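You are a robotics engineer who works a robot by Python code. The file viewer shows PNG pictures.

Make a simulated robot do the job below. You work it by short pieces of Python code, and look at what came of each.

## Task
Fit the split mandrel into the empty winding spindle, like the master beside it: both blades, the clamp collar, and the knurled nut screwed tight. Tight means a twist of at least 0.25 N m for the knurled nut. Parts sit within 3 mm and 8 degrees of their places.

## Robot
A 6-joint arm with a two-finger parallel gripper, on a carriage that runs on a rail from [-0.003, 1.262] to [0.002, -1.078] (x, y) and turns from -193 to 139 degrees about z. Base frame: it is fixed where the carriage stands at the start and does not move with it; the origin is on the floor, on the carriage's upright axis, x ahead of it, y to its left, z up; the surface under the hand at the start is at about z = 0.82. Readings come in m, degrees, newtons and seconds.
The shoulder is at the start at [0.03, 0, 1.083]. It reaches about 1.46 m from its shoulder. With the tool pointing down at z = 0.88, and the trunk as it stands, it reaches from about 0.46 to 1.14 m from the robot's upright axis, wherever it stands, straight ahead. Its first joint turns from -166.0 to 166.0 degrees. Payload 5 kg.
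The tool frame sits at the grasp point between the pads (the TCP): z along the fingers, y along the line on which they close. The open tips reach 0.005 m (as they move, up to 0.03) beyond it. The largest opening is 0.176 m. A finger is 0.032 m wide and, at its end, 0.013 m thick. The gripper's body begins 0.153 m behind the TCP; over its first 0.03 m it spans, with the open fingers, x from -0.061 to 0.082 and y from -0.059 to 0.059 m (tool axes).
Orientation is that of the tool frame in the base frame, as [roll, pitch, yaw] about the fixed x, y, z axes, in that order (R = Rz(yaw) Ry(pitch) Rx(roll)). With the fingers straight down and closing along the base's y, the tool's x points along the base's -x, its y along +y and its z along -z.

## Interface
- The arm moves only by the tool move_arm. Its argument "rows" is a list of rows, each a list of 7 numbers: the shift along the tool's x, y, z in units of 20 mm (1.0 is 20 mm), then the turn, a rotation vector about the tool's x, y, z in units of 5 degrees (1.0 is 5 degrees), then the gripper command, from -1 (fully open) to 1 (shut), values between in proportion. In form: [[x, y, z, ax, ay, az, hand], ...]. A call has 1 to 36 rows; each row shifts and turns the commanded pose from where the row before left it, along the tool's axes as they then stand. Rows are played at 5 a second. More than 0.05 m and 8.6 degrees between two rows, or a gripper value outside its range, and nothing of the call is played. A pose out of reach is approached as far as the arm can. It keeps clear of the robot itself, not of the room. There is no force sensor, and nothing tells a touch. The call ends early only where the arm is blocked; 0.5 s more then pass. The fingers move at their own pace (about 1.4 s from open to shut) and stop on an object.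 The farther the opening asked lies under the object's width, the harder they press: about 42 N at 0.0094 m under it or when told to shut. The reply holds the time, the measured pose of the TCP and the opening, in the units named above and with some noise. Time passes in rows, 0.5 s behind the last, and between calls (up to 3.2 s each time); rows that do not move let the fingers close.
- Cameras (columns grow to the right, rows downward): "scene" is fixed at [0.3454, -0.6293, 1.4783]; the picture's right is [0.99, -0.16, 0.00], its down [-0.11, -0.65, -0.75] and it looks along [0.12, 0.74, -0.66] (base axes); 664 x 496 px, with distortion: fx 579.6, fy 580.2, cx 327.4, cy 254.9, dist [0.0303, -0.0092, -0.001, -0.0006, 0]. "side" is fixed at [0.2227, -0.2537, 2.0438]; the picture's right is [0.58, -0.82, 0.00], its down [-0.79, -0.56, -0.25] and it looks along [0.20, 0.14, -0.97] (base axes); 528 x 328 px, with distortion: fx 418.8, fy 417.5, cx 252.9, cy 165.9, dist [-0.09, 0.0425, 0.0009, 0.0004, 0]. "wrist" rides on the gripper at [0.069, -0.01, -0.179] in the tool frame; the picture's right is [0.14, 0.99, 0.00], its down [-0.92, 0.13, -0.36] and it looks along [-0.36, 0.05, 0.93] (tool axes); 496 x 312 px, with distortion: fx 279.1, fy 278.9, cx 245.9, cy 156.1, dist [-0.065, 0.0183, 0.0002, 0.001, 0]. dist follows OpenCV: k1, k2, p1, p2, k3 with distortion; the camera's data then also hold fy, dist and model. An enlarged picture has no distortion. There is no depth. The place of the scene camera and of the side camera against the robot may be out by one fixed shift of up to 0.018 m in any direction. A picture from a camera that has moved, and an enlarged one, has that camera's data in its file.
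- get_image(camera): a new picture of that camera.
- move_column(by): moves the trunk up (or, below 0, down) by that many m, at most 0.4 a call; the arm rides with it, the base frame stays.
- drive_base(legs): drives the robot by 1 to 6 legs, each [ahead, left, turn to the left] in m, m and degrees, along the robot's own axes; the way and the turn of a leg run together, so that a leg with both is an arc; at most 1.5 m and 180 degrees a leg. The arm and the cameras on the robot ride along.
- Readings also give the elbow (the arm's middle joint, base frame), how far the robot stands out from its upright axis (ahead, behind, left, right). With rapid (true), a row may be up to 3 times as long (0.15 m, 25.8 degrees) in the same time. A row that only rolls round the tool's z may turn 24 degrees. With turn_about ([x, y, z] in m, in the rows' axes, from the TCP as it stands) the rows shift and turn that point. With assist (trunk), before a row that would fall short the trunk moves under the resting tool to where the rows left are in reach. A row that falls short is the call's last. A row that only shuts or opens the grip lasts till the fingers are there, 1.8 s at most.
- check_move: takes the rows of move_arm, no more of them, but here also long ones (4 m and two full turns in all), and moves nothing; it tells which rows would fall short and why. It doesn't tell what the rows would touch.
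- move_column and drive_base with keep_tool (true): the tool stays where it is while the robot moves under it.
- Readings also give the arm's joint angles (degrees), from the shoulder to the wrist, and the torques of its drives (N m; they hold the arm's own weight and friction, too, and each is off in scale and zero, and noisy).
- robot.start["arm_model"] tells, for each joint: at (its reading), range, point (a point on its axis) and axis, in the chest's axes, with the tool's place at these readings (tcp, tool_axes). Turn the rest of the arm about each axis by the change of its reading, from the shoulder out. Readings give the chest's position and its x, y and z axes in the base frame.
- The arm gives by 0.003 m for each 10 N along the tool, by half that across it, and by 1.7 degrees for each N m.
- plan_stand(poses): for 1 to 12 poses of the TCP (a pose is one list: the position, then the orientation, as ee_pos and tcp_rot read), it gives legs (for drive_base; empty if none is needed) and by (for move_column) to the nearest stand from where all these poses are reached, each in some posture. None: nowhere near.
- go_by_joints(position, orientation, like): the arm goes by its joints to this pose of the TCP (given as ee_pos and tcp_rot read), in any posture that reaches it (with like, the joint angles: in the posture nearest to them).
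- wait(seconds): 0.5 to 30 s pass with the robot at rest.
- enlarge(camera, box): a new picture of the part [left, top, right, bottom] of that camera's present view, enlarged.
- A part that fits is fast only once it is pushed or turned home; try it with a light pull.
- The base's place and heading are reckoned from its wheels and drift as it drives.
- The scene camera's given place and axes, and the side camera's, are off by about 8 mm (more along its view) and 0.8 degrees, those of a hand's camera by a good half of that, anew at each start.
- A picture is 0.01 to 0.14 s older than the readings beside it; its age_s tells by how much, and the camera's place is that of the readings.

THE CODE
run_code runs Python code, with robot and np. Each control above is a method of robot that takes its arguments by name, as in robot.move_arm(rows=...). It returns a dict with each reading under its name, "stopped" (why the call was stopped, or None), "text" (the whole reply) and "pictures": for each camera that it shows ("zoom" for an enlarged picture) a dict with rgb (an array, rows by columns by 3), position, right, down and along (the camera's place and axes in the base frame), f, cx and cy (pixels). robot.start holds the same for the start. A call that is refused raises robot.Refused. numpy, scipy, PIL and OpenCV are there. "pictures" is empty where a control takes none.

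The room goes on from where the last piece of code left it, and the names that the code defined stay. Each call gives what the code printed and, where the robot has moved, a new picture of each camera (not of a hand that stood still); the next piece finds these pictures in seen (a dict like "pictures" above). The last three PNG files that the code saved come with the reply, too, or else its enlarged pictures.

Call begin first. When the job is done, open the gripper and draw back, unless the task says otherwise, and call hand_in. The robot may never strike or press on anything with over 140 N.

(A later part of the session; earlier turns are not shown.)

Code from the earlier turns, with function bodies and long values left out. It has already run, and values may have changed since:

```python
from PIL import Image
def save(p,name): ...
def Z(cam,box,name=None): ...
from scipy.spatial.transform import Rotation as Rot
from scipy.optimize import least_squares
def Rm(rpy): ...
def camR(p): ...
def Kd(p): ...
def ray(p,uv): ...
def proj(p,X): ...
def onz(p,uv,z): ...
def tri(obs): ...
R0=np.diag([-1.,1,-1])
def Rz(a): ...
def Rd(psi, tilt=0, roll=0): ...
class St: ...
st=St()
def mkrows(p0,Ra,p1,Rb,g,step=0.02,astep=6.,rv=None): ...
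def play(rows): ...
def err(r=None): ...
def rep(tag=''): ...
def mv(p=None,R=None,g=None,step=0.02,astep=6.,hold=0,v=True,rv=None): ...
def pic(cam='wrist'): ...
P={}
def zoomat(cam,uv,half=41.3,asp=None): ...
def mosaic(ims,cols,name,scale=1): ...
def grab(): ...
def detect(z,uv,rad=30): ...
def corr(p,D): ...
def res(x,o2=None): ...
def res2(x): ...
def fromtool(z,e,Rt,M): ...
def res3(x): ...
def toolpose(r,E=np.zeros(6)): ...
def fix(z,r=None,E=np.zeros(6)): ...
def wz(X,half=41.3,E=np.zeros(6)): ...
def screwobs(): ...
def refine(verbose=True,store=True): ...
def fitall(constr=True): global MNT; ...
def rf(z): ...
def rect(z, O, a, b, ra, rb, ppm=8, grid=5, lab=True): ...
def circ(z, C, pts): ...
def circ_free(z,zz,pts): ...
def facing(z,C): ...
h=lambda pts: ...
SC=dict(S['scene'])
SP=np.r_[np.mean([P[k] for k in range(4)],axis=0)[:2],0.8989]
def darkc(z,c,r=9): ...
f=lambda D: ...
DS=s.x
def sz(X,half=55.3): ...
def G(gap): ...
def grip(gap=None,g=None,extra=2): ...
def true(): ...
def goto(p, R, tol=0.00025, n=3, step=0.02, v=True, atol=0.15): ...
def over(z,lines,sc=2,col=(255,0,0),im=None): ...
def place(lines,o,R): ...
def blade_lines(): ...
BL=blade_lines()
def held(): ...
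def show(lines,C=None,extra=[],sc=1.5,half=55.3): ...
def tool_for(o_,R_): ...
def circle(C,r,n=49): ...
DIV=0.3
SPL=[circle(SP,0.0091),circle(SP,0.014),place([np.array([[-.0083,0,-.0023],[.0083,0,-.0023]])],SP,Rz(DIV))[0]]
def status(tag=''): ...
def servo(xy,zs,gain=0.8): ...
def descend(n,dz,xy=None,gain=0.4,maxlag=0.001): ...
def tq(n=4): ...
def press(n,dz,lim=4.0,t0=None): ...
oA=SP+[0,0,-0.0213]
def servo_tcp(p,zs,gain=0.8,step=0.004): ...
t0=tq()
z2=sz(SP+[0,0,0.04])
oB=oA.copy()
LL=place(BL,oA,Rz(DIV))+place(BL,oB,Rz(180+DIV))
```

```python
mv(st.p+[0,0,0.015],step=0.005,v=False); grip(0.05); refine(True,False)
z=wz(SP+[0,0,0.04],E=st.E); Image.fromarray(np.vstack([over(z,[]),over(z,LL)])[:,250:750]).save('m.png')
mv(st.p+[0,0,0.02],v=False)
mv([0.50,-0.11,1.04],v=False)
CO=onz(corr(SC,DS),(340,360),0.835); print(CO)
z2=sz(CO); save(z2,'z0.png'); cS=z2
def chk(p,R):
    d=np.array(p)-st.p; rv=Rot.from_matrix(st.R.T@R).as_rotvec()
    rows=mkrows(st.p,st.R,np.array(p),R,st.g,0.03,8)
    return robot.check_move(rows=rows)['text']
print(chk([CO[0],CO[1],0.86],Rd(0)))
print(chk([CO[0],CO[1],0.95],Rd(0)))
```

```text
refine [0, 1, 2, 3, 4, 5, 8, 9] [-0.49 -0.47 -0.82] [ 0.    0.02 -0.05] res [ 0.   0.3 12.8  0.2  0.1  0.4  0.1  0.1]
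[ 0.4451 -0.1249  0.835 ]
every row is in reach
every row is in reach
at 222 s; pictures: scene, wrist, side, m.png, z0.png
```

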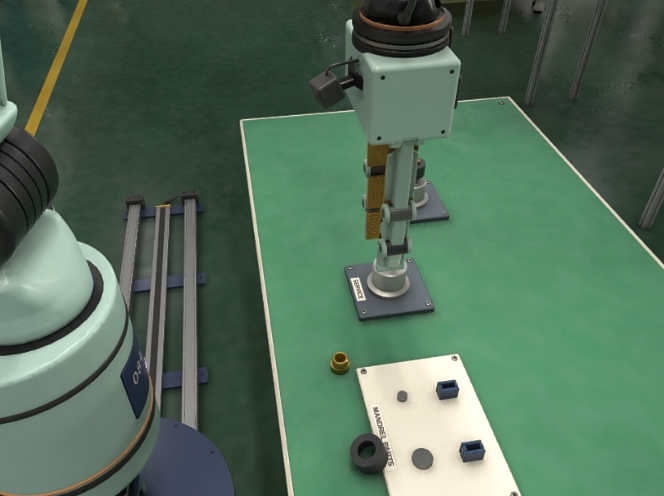

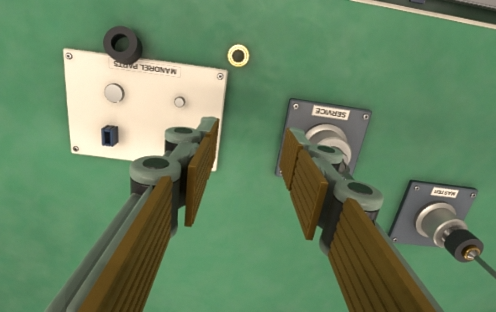

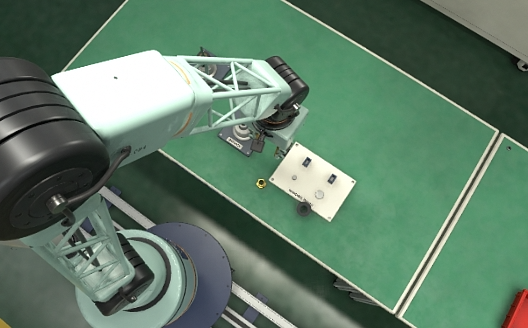

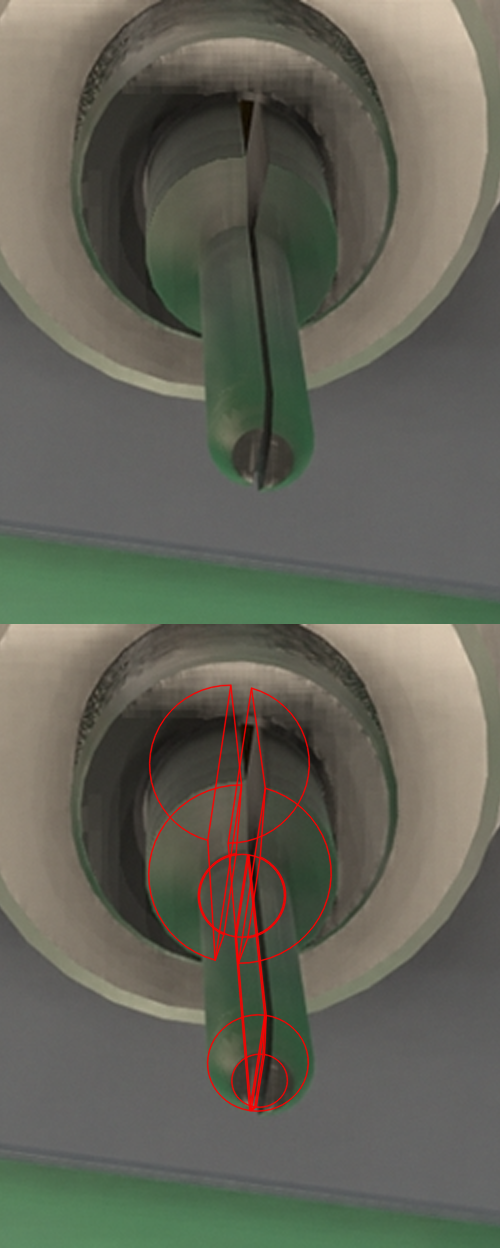

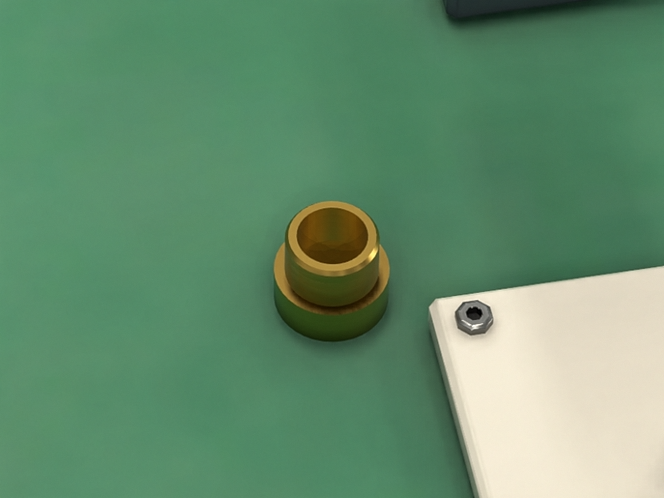

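```python
mv([0.50,-0.13,0.95],hold=3); refine(True,False)
cW=wz(CO,E=st.E); mosaic([cW['rgb']],1,'m.png',2)
NO=onz(corr(SC,DS),(368,455),0.84); print(NO)
nS=sz(NO); mosaic([nS['rgb']],1,'m3.png',1.5)
mosaic([cS['rgb'][150:400,200:460]],1,'m2.png',3)
```

```text
pos [0.5001, -0.1275, 0.951] err [0.1 2.5 1. ] [ 0.1 -0.2  0.5] gap 0.0496 j [15.4, 17.8, 0.0, 136.5, 0.4, 25.6, -16.2] tq [0.58, -28.56, 2.54, -6.72, -0.14, 0.33, 0.16]
 refine [0, 1, 4, 5, 6, 7, 8, 10] [-1.08 -0.91 -0.12] [ 0.05  0.05 -0.05] res [0.1 0.1 0.2 0.4 0.1 0.1 0.3 0.2]
[ 0.4505 -0.2754  0.84  ]
at 224 s; pictures: scene, wrist, side, m.png, m3.png, m2.png
```

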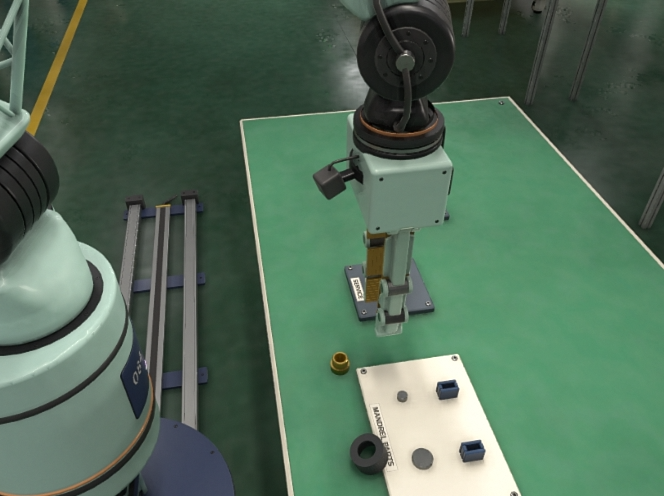

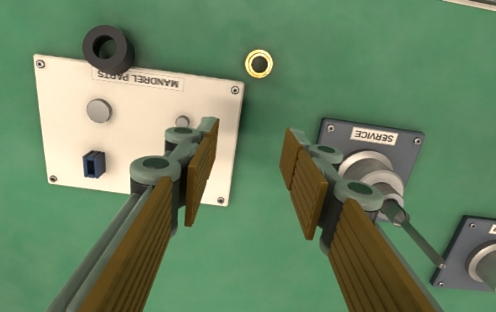

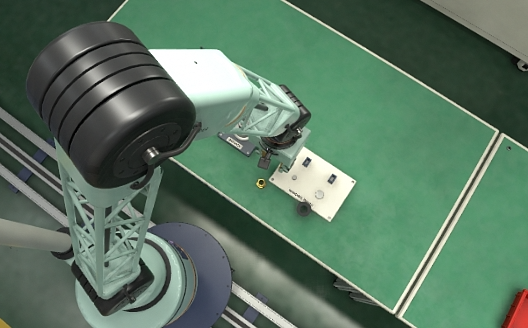

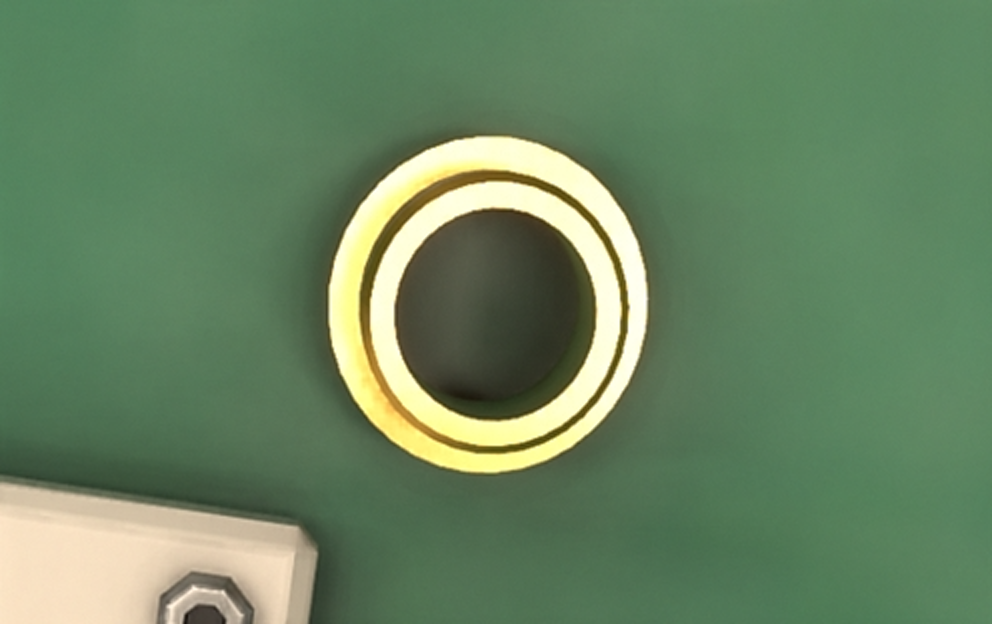

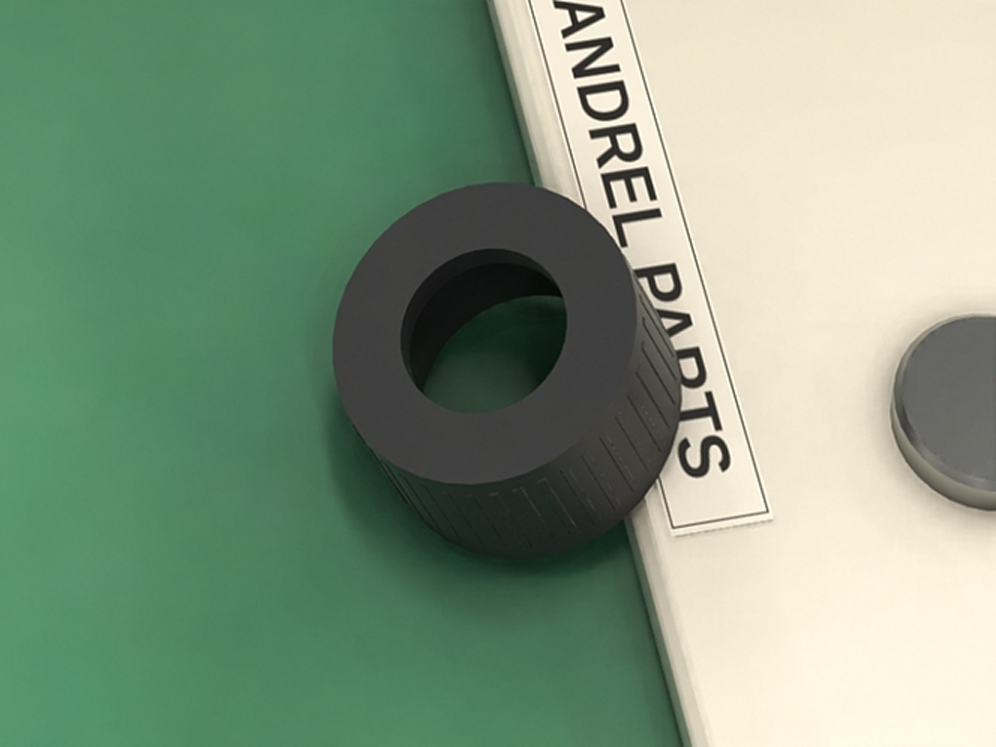

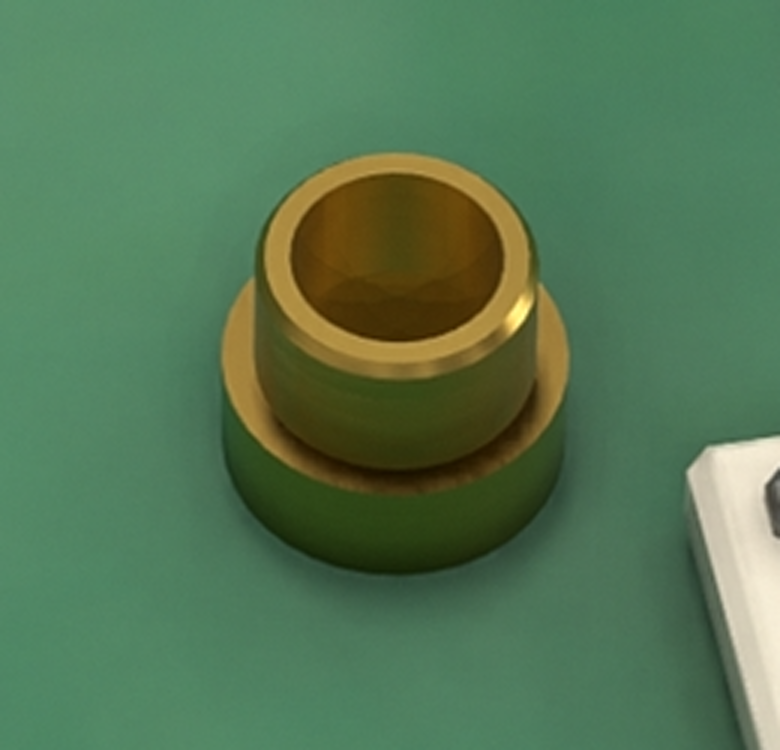

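```python
s3_=lambda pts:[((x+.5)/3-.5+200,(y+.5)/3-.5+150) for x,y in pts]
def fitcircles(groups,x0):
    # groups: (picture,pts,name); common vertical axis, each name has own z,r
    names=sorted(set(g[2] for g in groups))
    def f(x):
        out=[]
        for z,pts,n in groups:
            zz,r=x[2+2*names.index(n):4+2*names.index(n)]
            out+=[(np.linalg.norm(onz(z,p,zz)[:2]-x[:2])-r)*1000 for p in pts]
        return out
    s=least_squares(f,np.r_[x0[:2],np.concatenate([x0[2][n] for n in names]) ] if False else np.r_[x0[0],x0[1],np.concatenate([x0[2][n] for n in names])],x_scale=.001)
    print(s.x[:2].round(5),{n:s.x[2+2*i:4+2*i].round(5) for i,n in enumerate(names)},np.abs(s.fun).max().round(2)); return s.x
x=fitcircles([(cW,h([(395,315),(497,209),(596,315),(495,420)]),'in'),(cS,s3_([(291,258),(398,172),(504,258),(398,342)]),'in'),
 (cW,h([(329,304),(490,136),(648,304),(488,473)]),'fl'),(cS,s3_([(221,355),(569,355),(396,493)]),'fl'),
 (cS,s3_([(396,574),(223,440),(565,440)]),'bot'),(cS,s3_([(255,275),(539,275),(397,378)]),'neck')],
 (0.445,-0.125,{'in':(0.843,0.008),'fl':(0.83,0.013),'bot':(0.82,0.013),'neck':(0.842,0.0105)}))
```

```text
[ 0.445  -0.1255] {'bot': array([0.8189, 0.0134]), 'fl': array([0.8292, 0.0135]), 'in': array([0.8409, 0.0082]), 'neck': array([0.8399, 0.011 ])} 0.09
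at 224 s; pictures: none, as the robot has not moved
```

```python
CO=np.array([0.4450,-0.1255,0.8190])
def rev(prof): return [circle([0,0,zz*1e-3],r*1e-3) for zz,r in prof]
CL=rev([(0,13.5),(10,13.5),(10,11),(21,11),(22,8.2)])
grip(0.042)
mv([CO[0],CO[1]-0.002,0.91],Rd(-0.4),step=0.01,hold=2); refine(True,False)
servo_tcp([CO[0],CO[1]-0.0002],[0.89,0.875,0.867,0.863,0.8603])
z=wz(CO+[0,0,0.02],E=st.E); Image.fromarray(over(z,place(CL,CO,np.eye(3)))).save('m.png'); save(sz(CO+[0,0,0.02]),'z0.png'); rep()
```

```text
pos [0.4445, -0.1272, 0.911] err [-0.5  0.3  1. ] [-0.4 -0.3  0.2] gap 0.0417 j [16.9, 19.0, 0.0, 144.5, -0.7, 16.1, -16.1] tq [0.23, -27.82, 2.64, -4.91, -0.03, 0.53, 0.02]
 refine [1, 2, 4, 5, 6, 7, 8] [-0.22  0.47  0.25] [ 0.13 -0.01  0.1 ] res [0.  0.1 0.1 0.2 0.1 0.1 0.2]
tcp [ 0.4453 -0.1251  0.891 ] [0.27 0.56] [-0.29 -0.14  0.31]
tcp [ 0.4455 -0.1269  0.8748] [ 0.46 -1.2 ] [-0.28 -0.16  0.32]
tcp [ 0.4455 -0.125   0.8663] [0.45 0.66] [-0.3  -0.15  0.32]
tcp [ 0.4452 -0.126   0.8635] [ 0.2  -0.27] [-0.28 -0.19  0.29]
tcp [ 0.4443 -0.1253  0.8602] [-0.71  0.36] [-0.29 -0.2   0.32]
 pos [0.4441, -0.125, 0.8602] err [-0.4  1.5  1.8] [-0.3 -0.2  0.2] gap 0.0417 j [16.6, 25.2, 0.0, 146.3, -1.7, 8.3, -14.9] tq [1.4, -31.23, 2.71, -2.51, -0.22, 0.45, 0.22]
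at 232 s; pictures: scene, wrist, side, m.png, z0.png
```

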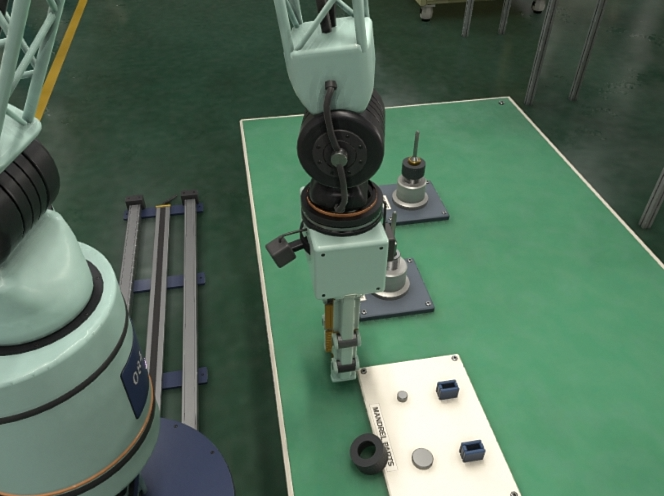

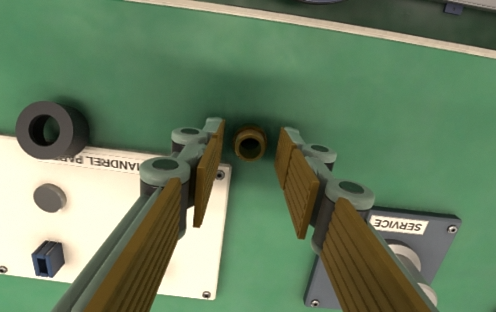

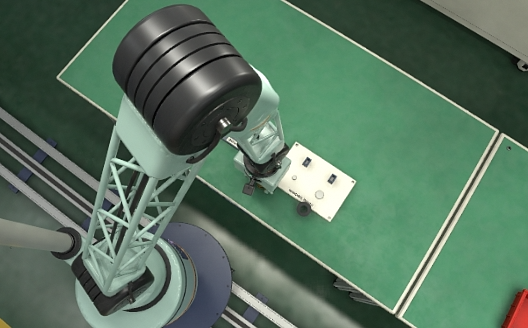

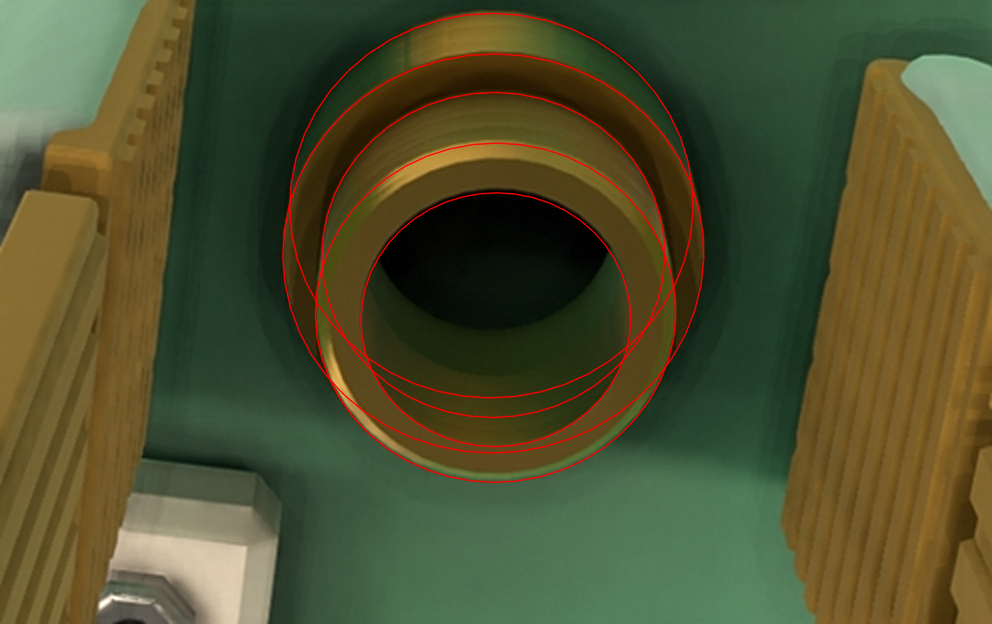

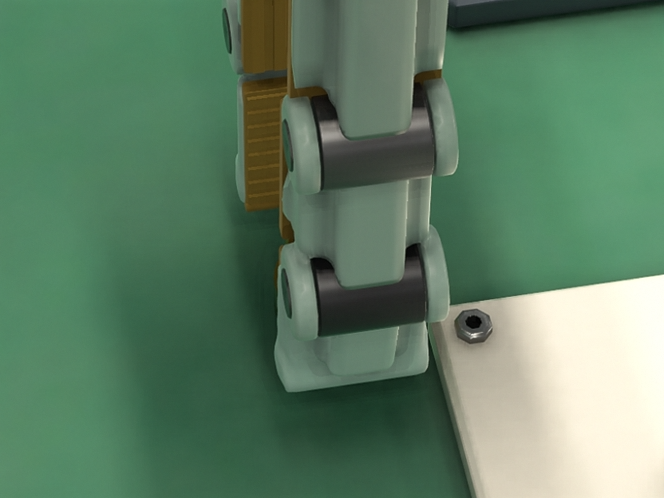

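```python
grip(0.026); grip(0.013,extra=4); refine(True,False); rep(); e,Rt=true()
hold_o=Rt.T@(CO-e); hold_R=Rt.T@np.eye(3); print(hold_o*1000)
z=wz(CO+[0,0,0.02],E=st.E); a=over(z,place(CL,CO,np.eye(3)))
mv(st.p+[0,0,0.01],step=0.003,v=False); mv(st.p+[0.003,0,0.05],step=0.008,hold=2); refine(True,False)
o_,R_=held(); z=wz(o_+[0,0,0.02],E=st.E); b=over(z,place(CL,o_,R_))
Image.fromarray(np.vstack([a,b])[:,150:850]).save('m.png')
```

```text
refine [0, 1, 4, 5] [-0.1   0.23 -0.39] [-0.03 -0.2  -0.05] res [13.   0.3  7.8  0.2]
 pos [0.4441, -0.1249, 0.8601] err [-0.4  1.6  1.7] [-0.3 -0.2  0.2] gap 0.0213 j [16.6, 25.2, 0.0, 146.3, -1.6, 8.2, -15.0] tq [0.59, -30.19, 2.64, -2.85, -0.18, 0.46, 0.08]
[-0.72   -0.5942 40.7231]
 pos [0.4475, -0.1246, 0.9198] err [0.  1.9 1.4] [-0.3 -0.2  0.2] gap 0.0213 j [16.5, 18.2, 0.0, 143.7, -0.8, 17.9, -15.7] tq [0.73, -27.17, 2.52, -5.05, 0.05, 0.48, -0.01]
 refine [1, 4, 5, 6, 7, 8] [ 0.2  -0.69  0.14] [0.04 0.03 0.14] res [0.2 5.7 0.5 0.1 0.1 0. ]
at 238 s; pictures: scene, wrist, side, m.png
```

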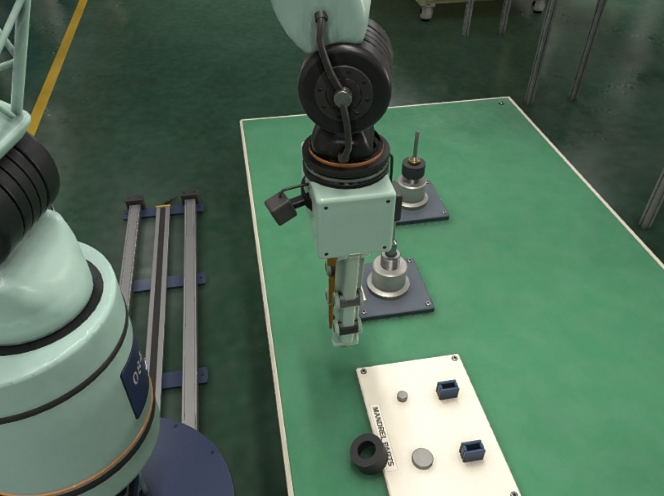

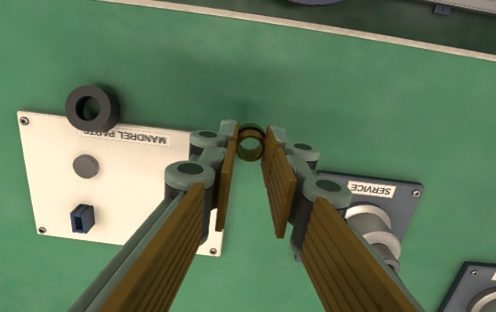

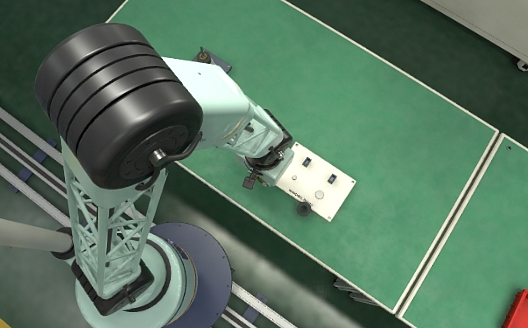

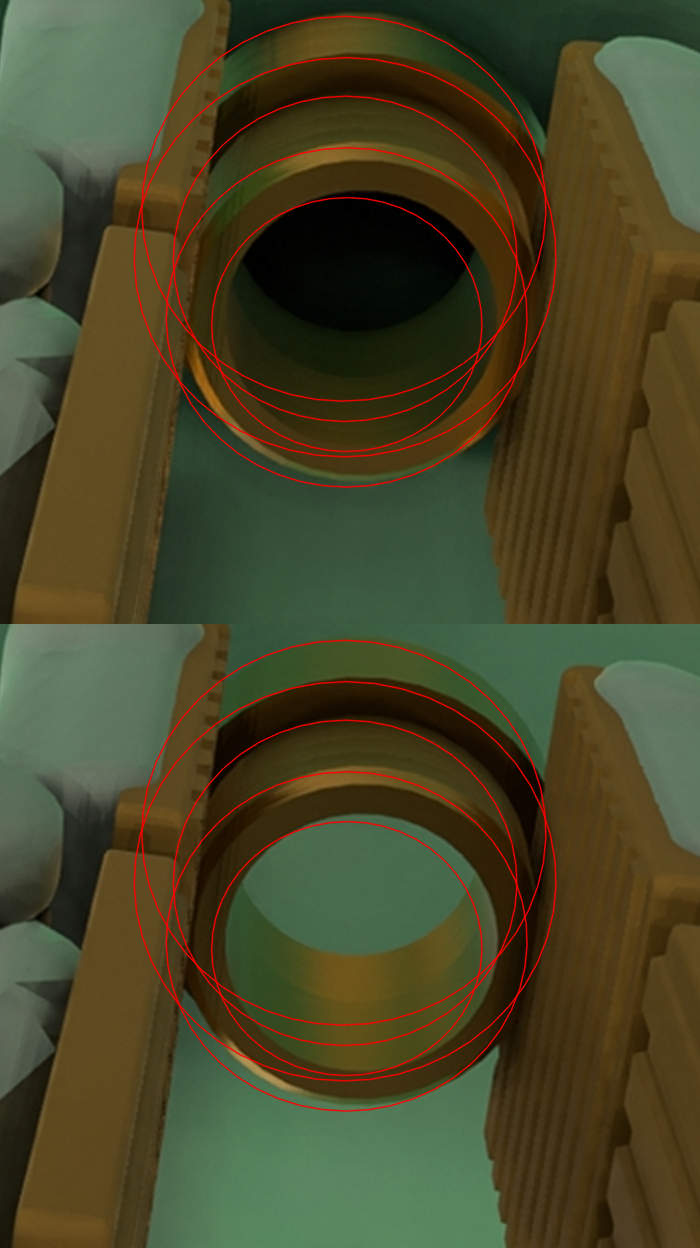

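```python
def refine(verbose=True,store=False):
    ob=screwobs()
    def f(E,ob):
        out=[]
        for k,z,c in ob: out+=list((proj(fix(z,None,E),P[k])[0]-c)/0.3)
        return np.r_[out,E[:3]/0.0007,E[3:]/np.radians(0.06)]
    import itertools
    best=None; idx=range(len(ob))
    for nrem in range(0,min(3,len(ob))+1):
        for rem in itertools.combinations(idx,nrem):
            o2_=[o for i,o in enumerate(ob) if i not in rem]
            s=least_squares(f,np.zeros(6),x_scale=0.001,args=(o2_,)); c=2*s.cost+14*nrem
            if best is None or c<best[0]: best=(c,s,o2_)
        if best[0]<14*(nrem+1): break
    c,s,ob=best
    if verbose: print(' refine',[o[0] for o in ob],(s.x[:3]*1000).round(2),np.degrees(s.x[3:]).round(2),'cost',round(2*s.cost,1))
    st.E=s.x; st.n=len(ob)
    return s.x
hold_o=np.array([-0.00055,0.00022,0.0412]); hold_R=R0.T.copy()
mv([0.47,-0.11,1.05],step=0.01,v=False)
p,R=tool_for(SP+[0,0,0.095],np.eye(3)); mv(p+[0,-0.002,0.01],Rd(-0.2),step=0.01,hold=2); status()
servo([0,0],[0.097,0.09,0.085])
def showc(lines,C,extra=[]):
    o_,R_=held(); L=place(lines,o_,R_)+extra
    z=wz(o_+[0,0,0.015],E=st.E); z2=sz(C)
    Image.fromarray(np.vstack([over(z,[],sc=2),over(z,L)])[:,150:850]).save('m.png'); 
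    Image.fromarray(np.hstack([over(z2,[],sc=2)[:,414:914],over(z2,L,sc=2)[:,414:914]])).save('m2.png'); return z,z2
z,z2=showc(CL,SP+[0,0,0.05],LL)
```

```text
pos [0.5476, 0.0137, 1.0461] err [-1.6  2.7  1. ] [ 0.1 -0.2  0. ] gap 0.0213 j [-1.5, 12.0, 0.0, 127.7, 0.1, 40.1, 1.7] tq [0.51, -27.51, 2.31, -10.29, -0.18, 0.44, 0.2]
 part [ -0.56   0.82 106.34] lean [-0.23 -0.07] yaw -0.18 cmd [ -0.55  -2.22 146.2 ] gap 0.0213 tq [0.51, -27.51, 2.31, -10.29, -0.18, 0.44, 0.2]
 part [-0.58 -1.08 97.34] lean [-0.2  -0.07] yaw -0.21 cmd [ -0.1   -2.88 136.86] gap 0.0213 tq [0.82, -27.84, 1.96, -9.47, -0.14, 0.48, 0.08]
 part [-0.59 -0.22 90.42] lean [-0.2  -0.06] yaw -0.2 cmd [  0.36  -2.02 129.52] gap 0.0213 tq [0.89, -27.59, 2.21, -10.26, 0.06, 0.63, -0.02]
 part [ 0.37 -0.07 85.15] lean [-0.21 -0.06] yaw -0.21 cmd [  0.84  -1.84 124.1 ] gap 0.0213 tq [0.52, -28.04, 2.23, -9.96, 0.05, 0.6, 0.0]
at 251 s; pictures: scene, wrist, side, m.png, m2.png
```

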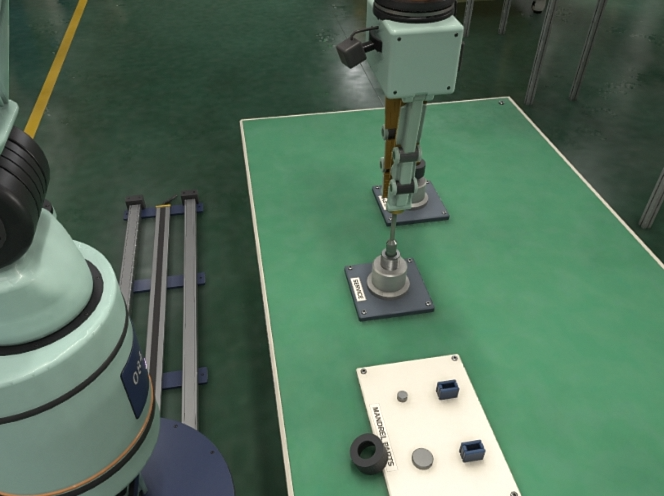

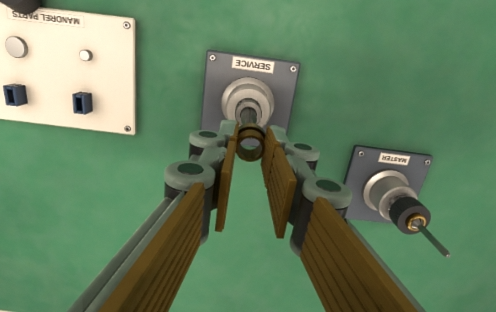

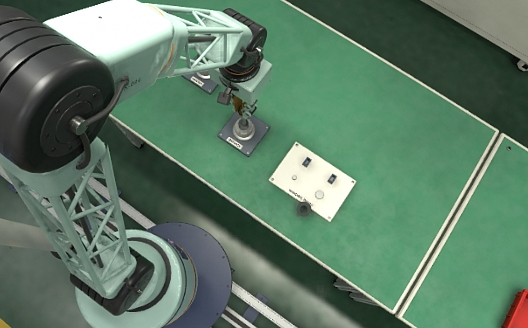

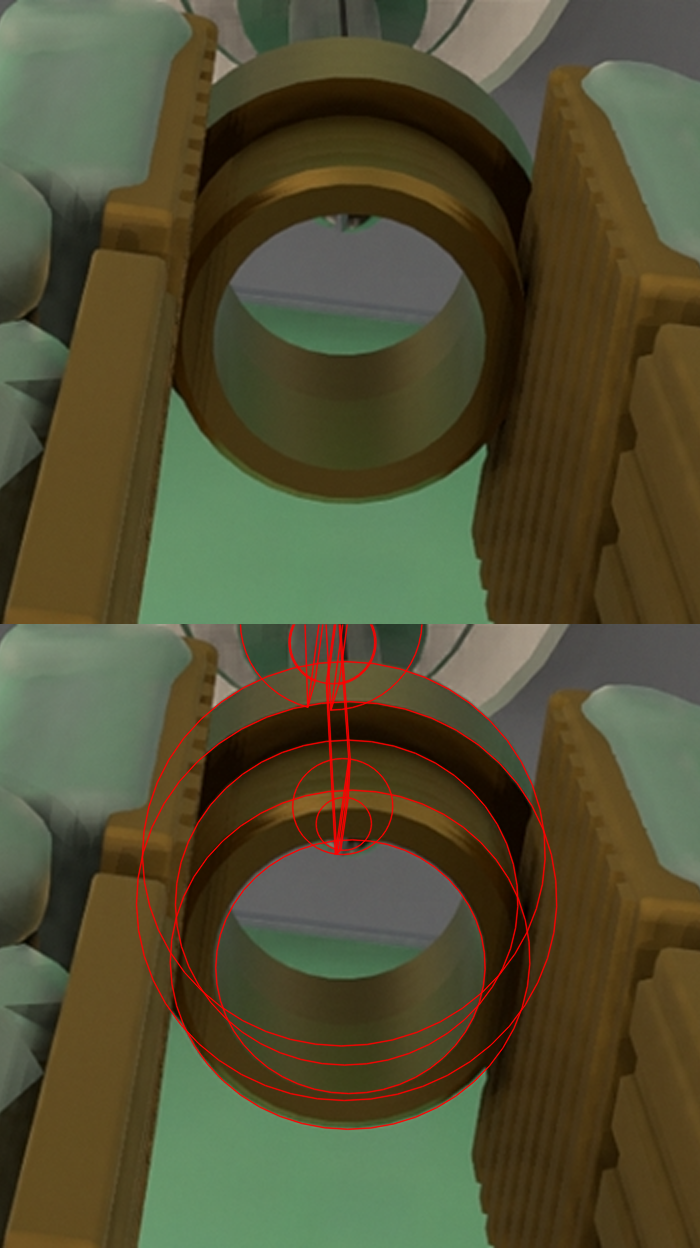

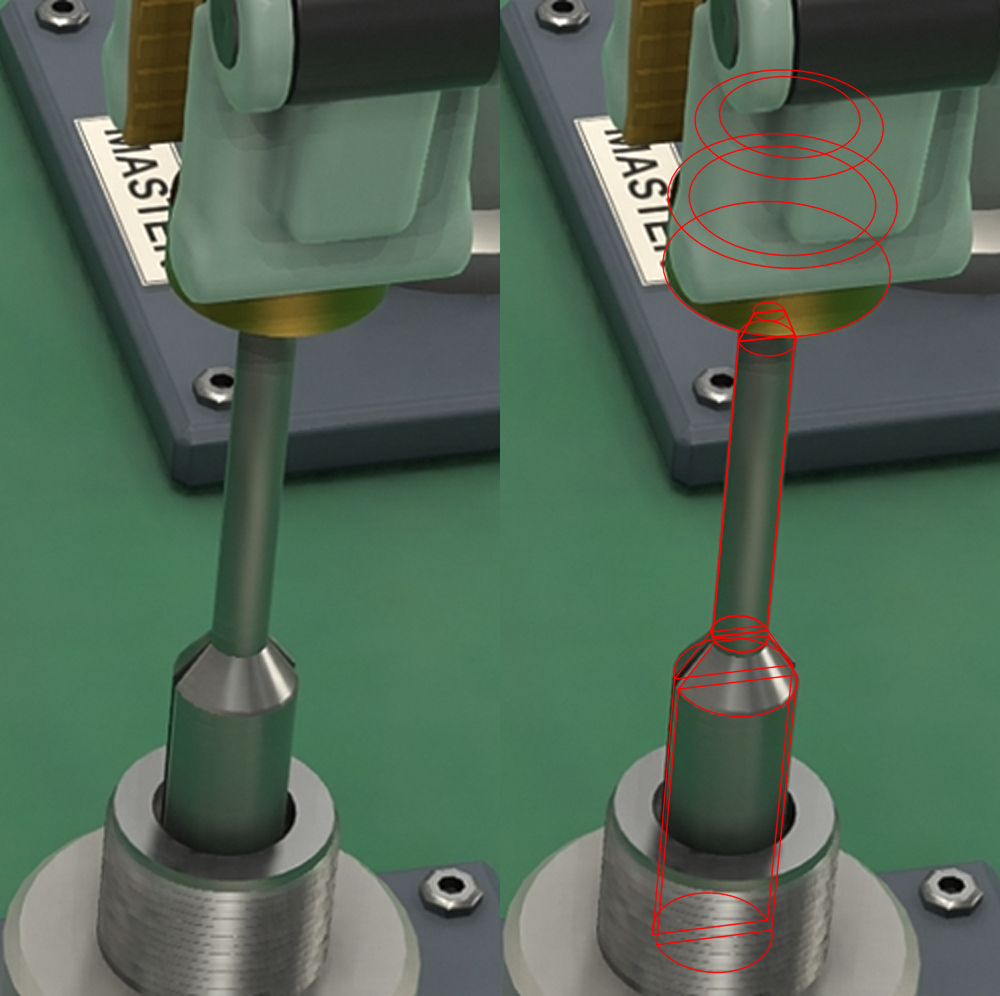

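```python
servo([0,0.0001],[0.075,0.06,0.045,0.035,0.03,0.027,0.024],gain=0.5)
t0=tq()
for i in range(12):
    d=held()[0]-SP
    mv(st.p+np.r_[(np.array([0,0.0001])-d[:2])*0.3,-0.0017],step=0.001,hold=1,v=False); d=status()
    if d[2]<0.0045 or st.r['joint torques'][1]-t0[1]>2.5: break
print(tq()-t0)
z,z2=showc(CL,SP+[0,0,0.02],LL)
```

```text
part [ 0.63  0.26 74.9 ] lean [-0.2  -0.05] yaw -0.2 cmd [  0.65  -1.75 113.95] gap 0.0213 tq [1.11, -29.01, 2.07, -9.34, -0.01, 0.59, 0.02]
 part [ 0.84 -0.37 59.96] lean [-0.19 -0.06] yaw -0.21 cmd [ 0.34 -1.83 99.06] gap 0.0213 tq [0.47, -28.9, 2.77, -8.99, -0.08, 0.59, 0.04]
 part [ 1.15  0.43 44.99] lean [-0.18 -0.05] yaw -0.2 cmd [-0.08 -1.6  84.1 ] gap 0.0213 tq [0.24, -29.84, 2.21, -9.0, -0.04, 0.51, 0.1]
 part [-0.56 -0.45 35.19] lean [-0.2  -0.06] yaw -0.2 cmd [-0.66 -1.77 74.11] gap 0.0213 tq [0.35, -29.56, 2.25, -7.93, -0.12, 0.39, 0.11]
 part [-1.03  0.17 29.8 ] lean [-0.18 -0.06] yaw -0.21 cmd [-0.38 -1.49 68.92] gap 0.0213 tq [0.79, -30.64, 2.53, -7.81, -0.14, 0.5, 0.09]
 part [-0.34 -0.29 27.06] lean [-0.17 -0.06] yaw -0.2 cmd [ 0.14 -1.53 66.12] gap 0.0213 tq [0.44, -30.31, 2.29, -8.29, -0.22, 0.45, 0.16]
 part [ 0.17 -0.39 23.97] lean [-0.2  -0.05] yaw -0.21 cmd [ 0.31 -1.33 63.06] gap 0.0213 tq [1.16, -31.08, 2.39, -8.58, -0.03, 0.49, 0.03]
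 part [-0.26  0.76 22.33] lean [-0.17 -0.06] yaw -0.21 cmd [ 0.23 -1.19 61.36] gap 0.0213 tq [0.53, -30.69, 2.28, -7.73, -0.19, 0.5, 0.12]
 part [-0.31 -0.3  19.18] lean [-0.19 -0.06] yaw -0.2 cmd [ 0.31 -1.38 59.66] gap 0.0213 tq [0.42, -30.86, 2.39, -7.54, -0.01, 0.59, -0.02]
 part [-0.46 -0.3  18.04] lean [-0.14 -0.06] yaw -0.21 cmd [ 0.4  -1.26 57.96] gap 0.0213 tq [0.88, -30.56, 1.93, -7.5, -0.02, 0.31, 0.08]
 part [ 0.65 -0.42 16.53] lean [-0.11 -0.06] yaw -0.2 cmd [ 0.54 -1.14 56.26] gap 0.0213 tq [0.81, -31.65, 2.47, -7.95, 0.05, 0.49, 0.03]
 part [-0.24 -0.39 13.53] lean [-0.12 -0.06] yaw -0.2 cmd [ 0.34 -0.99 54.56] gap 0.0213 tq [1.38, -31.47, 2.62, -7.12, -0.1, 0.49, 0.04]
 part [-0.37  0.15 13.29] lean [-0.21 -0.05] yaw -0.2 cmd [ 0.41 -0.84 52.86] gap 0.0213 tq [0.91, -30.79, 1.76, -7.29, -0.07, 0.34, 0.16]
 part [-0.23  0.67 11.29] lean [-0.19 -0.05] yaw -0.19 cmd [ 0.52 -0.86 51.16] gap 0.0213 tq [0.74, -31.52, 2.39, -7.71, -0.04, 0.48, 0.13]
 part [-0.03  0.56  9.72] lean [-0.21 -0.06] yaw -0.21 cmd [ 0.59 -1.03 49.46] gap 0.0213 tq [0.79, -30.97, 2.91, -7.66, 0.09, 0.58, 0.0]
 part [0.12 0.57 8.  ] lean [-0.19 -0.05] yaw -0.21 cmd [ 0.6  -1.17 47.76] gap 0.0213 tq [1.08, -31.4, 1.98, -7.31, -0.22, 0.46, 0.17]
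 part [ 0.1  -0.41  6.04] lean [-0.2  -0.08] yaw -0.18 cmd [ 0.57 -1.31 46.06] gap 0.0213 tq [1.24, -30.62, 2.09, -7.49, -0.02, 0.59, 0.04]
 part [0.15 0.43 4.34] lean [-0.23 -0.03] yaw -0.24 cmd [ 0.54 -1.15 44.36] gap 0.0213 tq [0.46, -31.39, 2.14, -7.16, -0.12, 0.62, 0.1]
[-0.17   -0.84   -0.35    0.5325 -0.0125 -0.0125  0.005 ]
at 280 s; pictures: scene, wrist, side, m.png, m2.png
```

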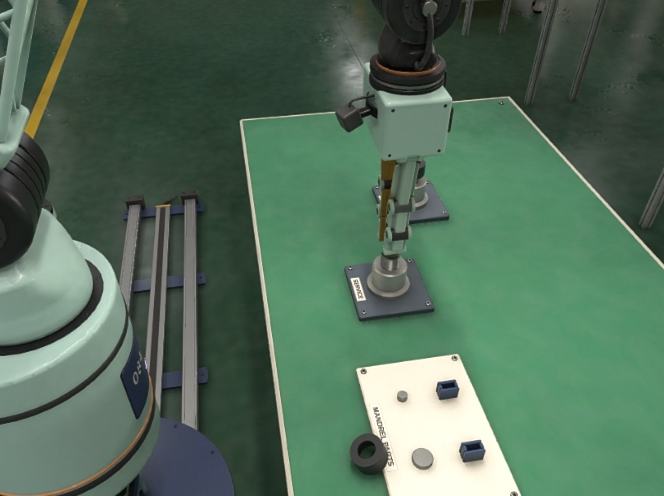

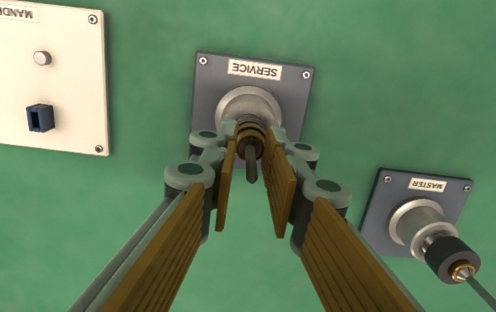

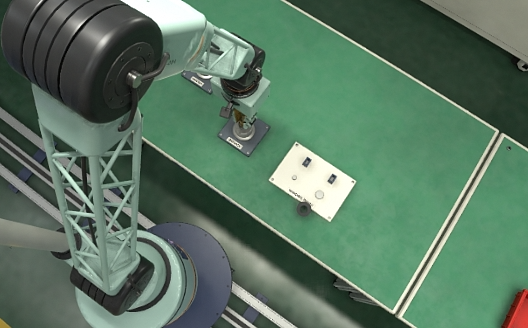

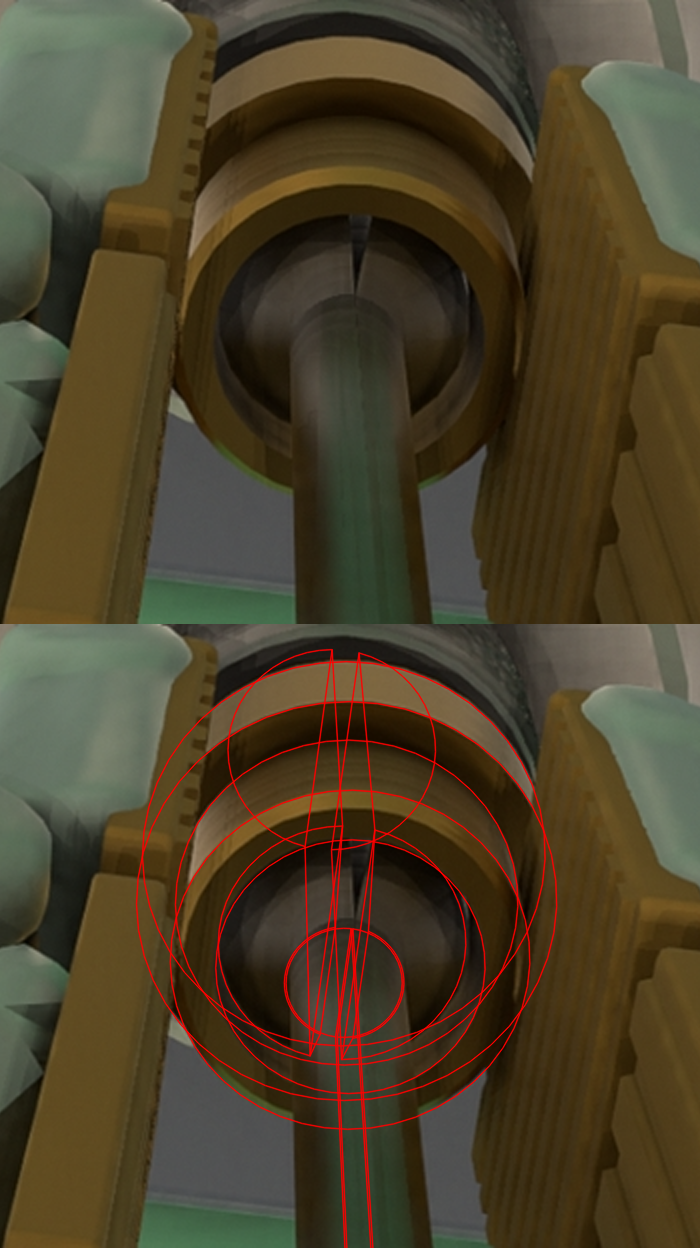

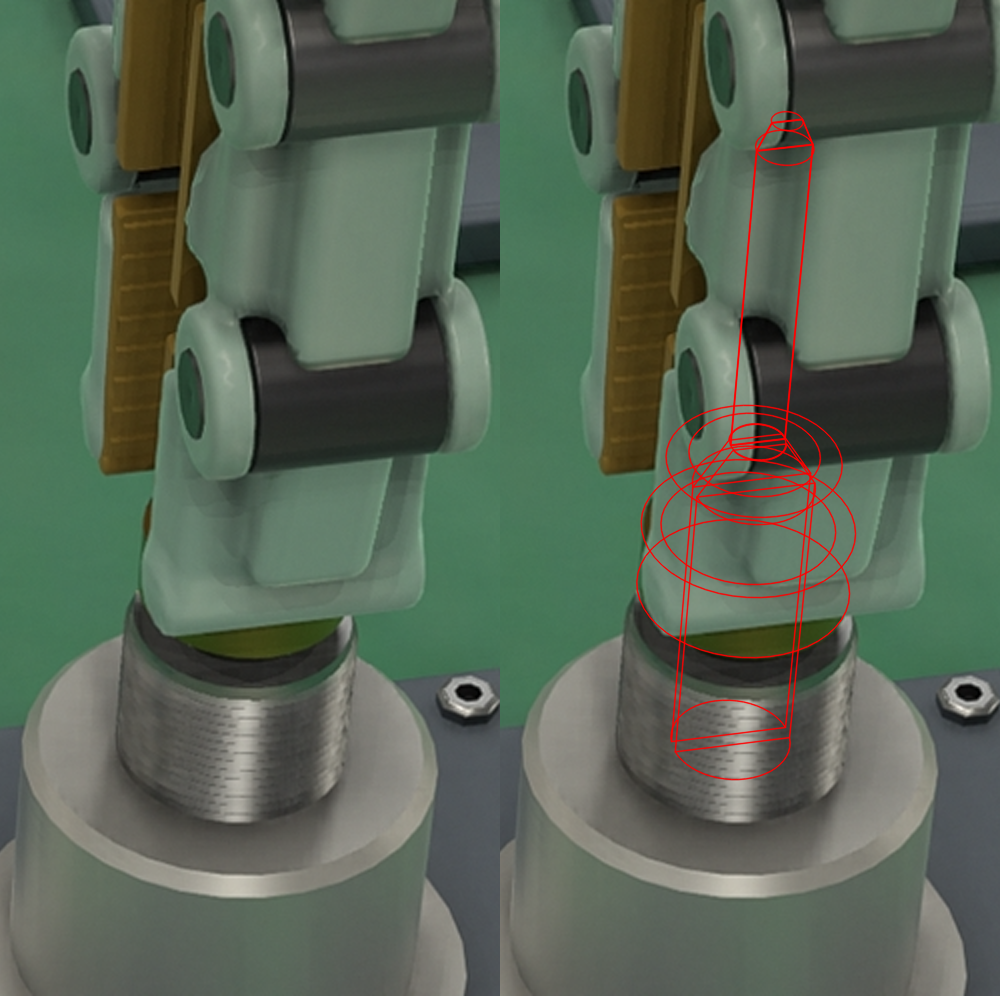

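```python
mv(st.p+[0,-0.0002,-0.002],step=0.001,hold=1,v=False)
t0=press(9,0.001,lim=3.0)
```

```text
part [ 0.21 -0.19  1.18] cmd [ 0.54 -1.35 41.36] dtq [ 0.05 -0.07  0.1   0.08  0.   -0.01 -0.01] 0.0213
part [ 0.24 -0.2   0.07] cmd [ 0.54 -1.35 40.36] dtq [ 0.1  -0.06 -0.2   0.35  0.03 -0.07  0.05] 0.0213
part [ 0.25 -0.25 -0.05] cmd [ 0.54 -1.35 39.36] dtq [ 0.08  0.8  -0.38  0.85 -0.09 -0.17  0.06] 0.0213
part [ 0.27 -0.26 -0.05] cmd [ 0.54 -1.35 38.36] dtq [ 0.08  0.9  -0.45  0.72 -0.05 -0.15 -0.05] 0.0213
part [ 0.28 -0.27 -0.06] cmd [ 0.54 -1.35 37.36] dtq [ 0.09  3.11 -0.34  1.45 -0.12 -0.32  0.04] 0.0213
at 293 s; pictures: scene, wrist, side, 1504_zoom.png, 1505_zoom.png, 1506_zoom.png
```

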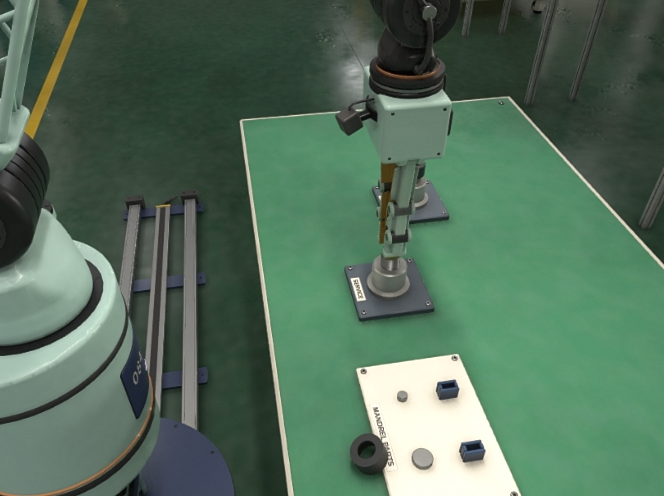

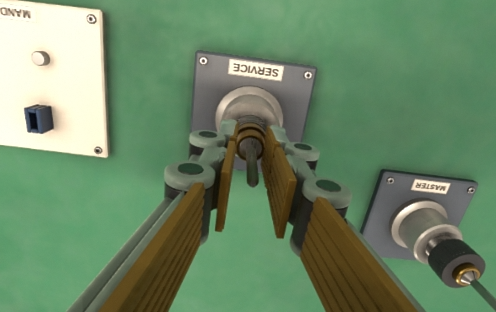

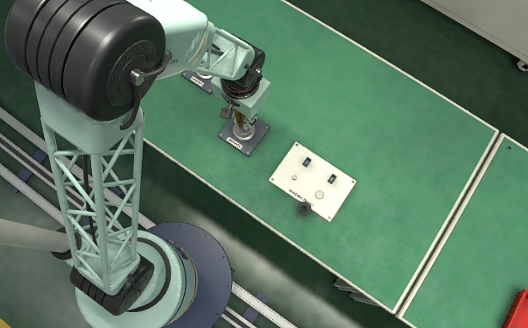

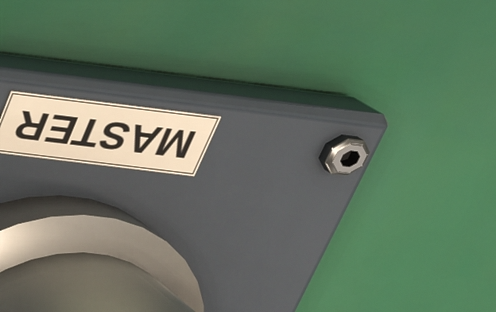

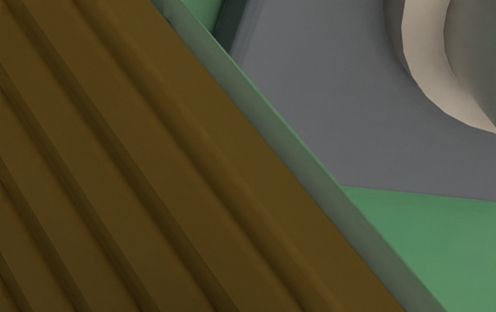

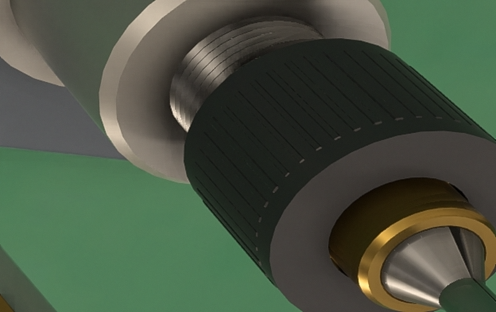

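```python
mv(st.p+[0,0,0.0025],step=0.001,v=False); grip(0.032); grip(0.055)
mv(st.p+[0,0,0.095],step=0.008,v=False)
mv([0.50,-0.2,1.03],v=False)
z2=sz(SP+[0,0,0.03]); Image.fromarray(np.hstack([over(z2,[],sc=2)[:,414:914],over(z2,LL+place(CL,SP,np.eye(3)),sc=2)[:,414:914]])).save('m2.png')
grip(0.08)
nv=[]
for p,R in (([0.50,-0.27,0.93],Rd(0)),([0.455,-0.24,0.93],Rd(-90))):
    mv(p,R,hold=3); refine(); nv.append(wz(NO,E=st.E))
mosaic([z['rgb'] for z in nv],1,'m.png',2)
```

```text
pos [0.5005, -0.271, 0.9315] err [ 0.5 -1.   1.5] [-0.1 -0.   0.2] gap 0.0802 j [29.7, 22.7, 0.0, 130.8, -0.4, 26.5, -29.7] tq [0.77, -33.28, 2.69, -6.96, -0.11, 0.42, 0.07]
 refine [0, 2, 4, 7] [ 0.89  1.04 -0.1 ] [-0.05  0.02  0.09] cost 7.5
 pos [0.4546, -0.2413, 0.9318] err [-0.4 -1.3  1.8] [-0.3 -0.3  0.1] gap 0.0802 j [29.3, 19.6, 0.0, 137.5, -0.3, 22.5, 60.9] tq [1.03, -29.59, 2.31, -6.58, 0.03, 0.57, 0.07]
 refine [4, 5, 7] [ 0.04  1.6  -0.17] [ 0.02  0.01 -0.03] cost 5.8
at 309 s; pictures: scene, wrist, side, m2.png, m.png
```

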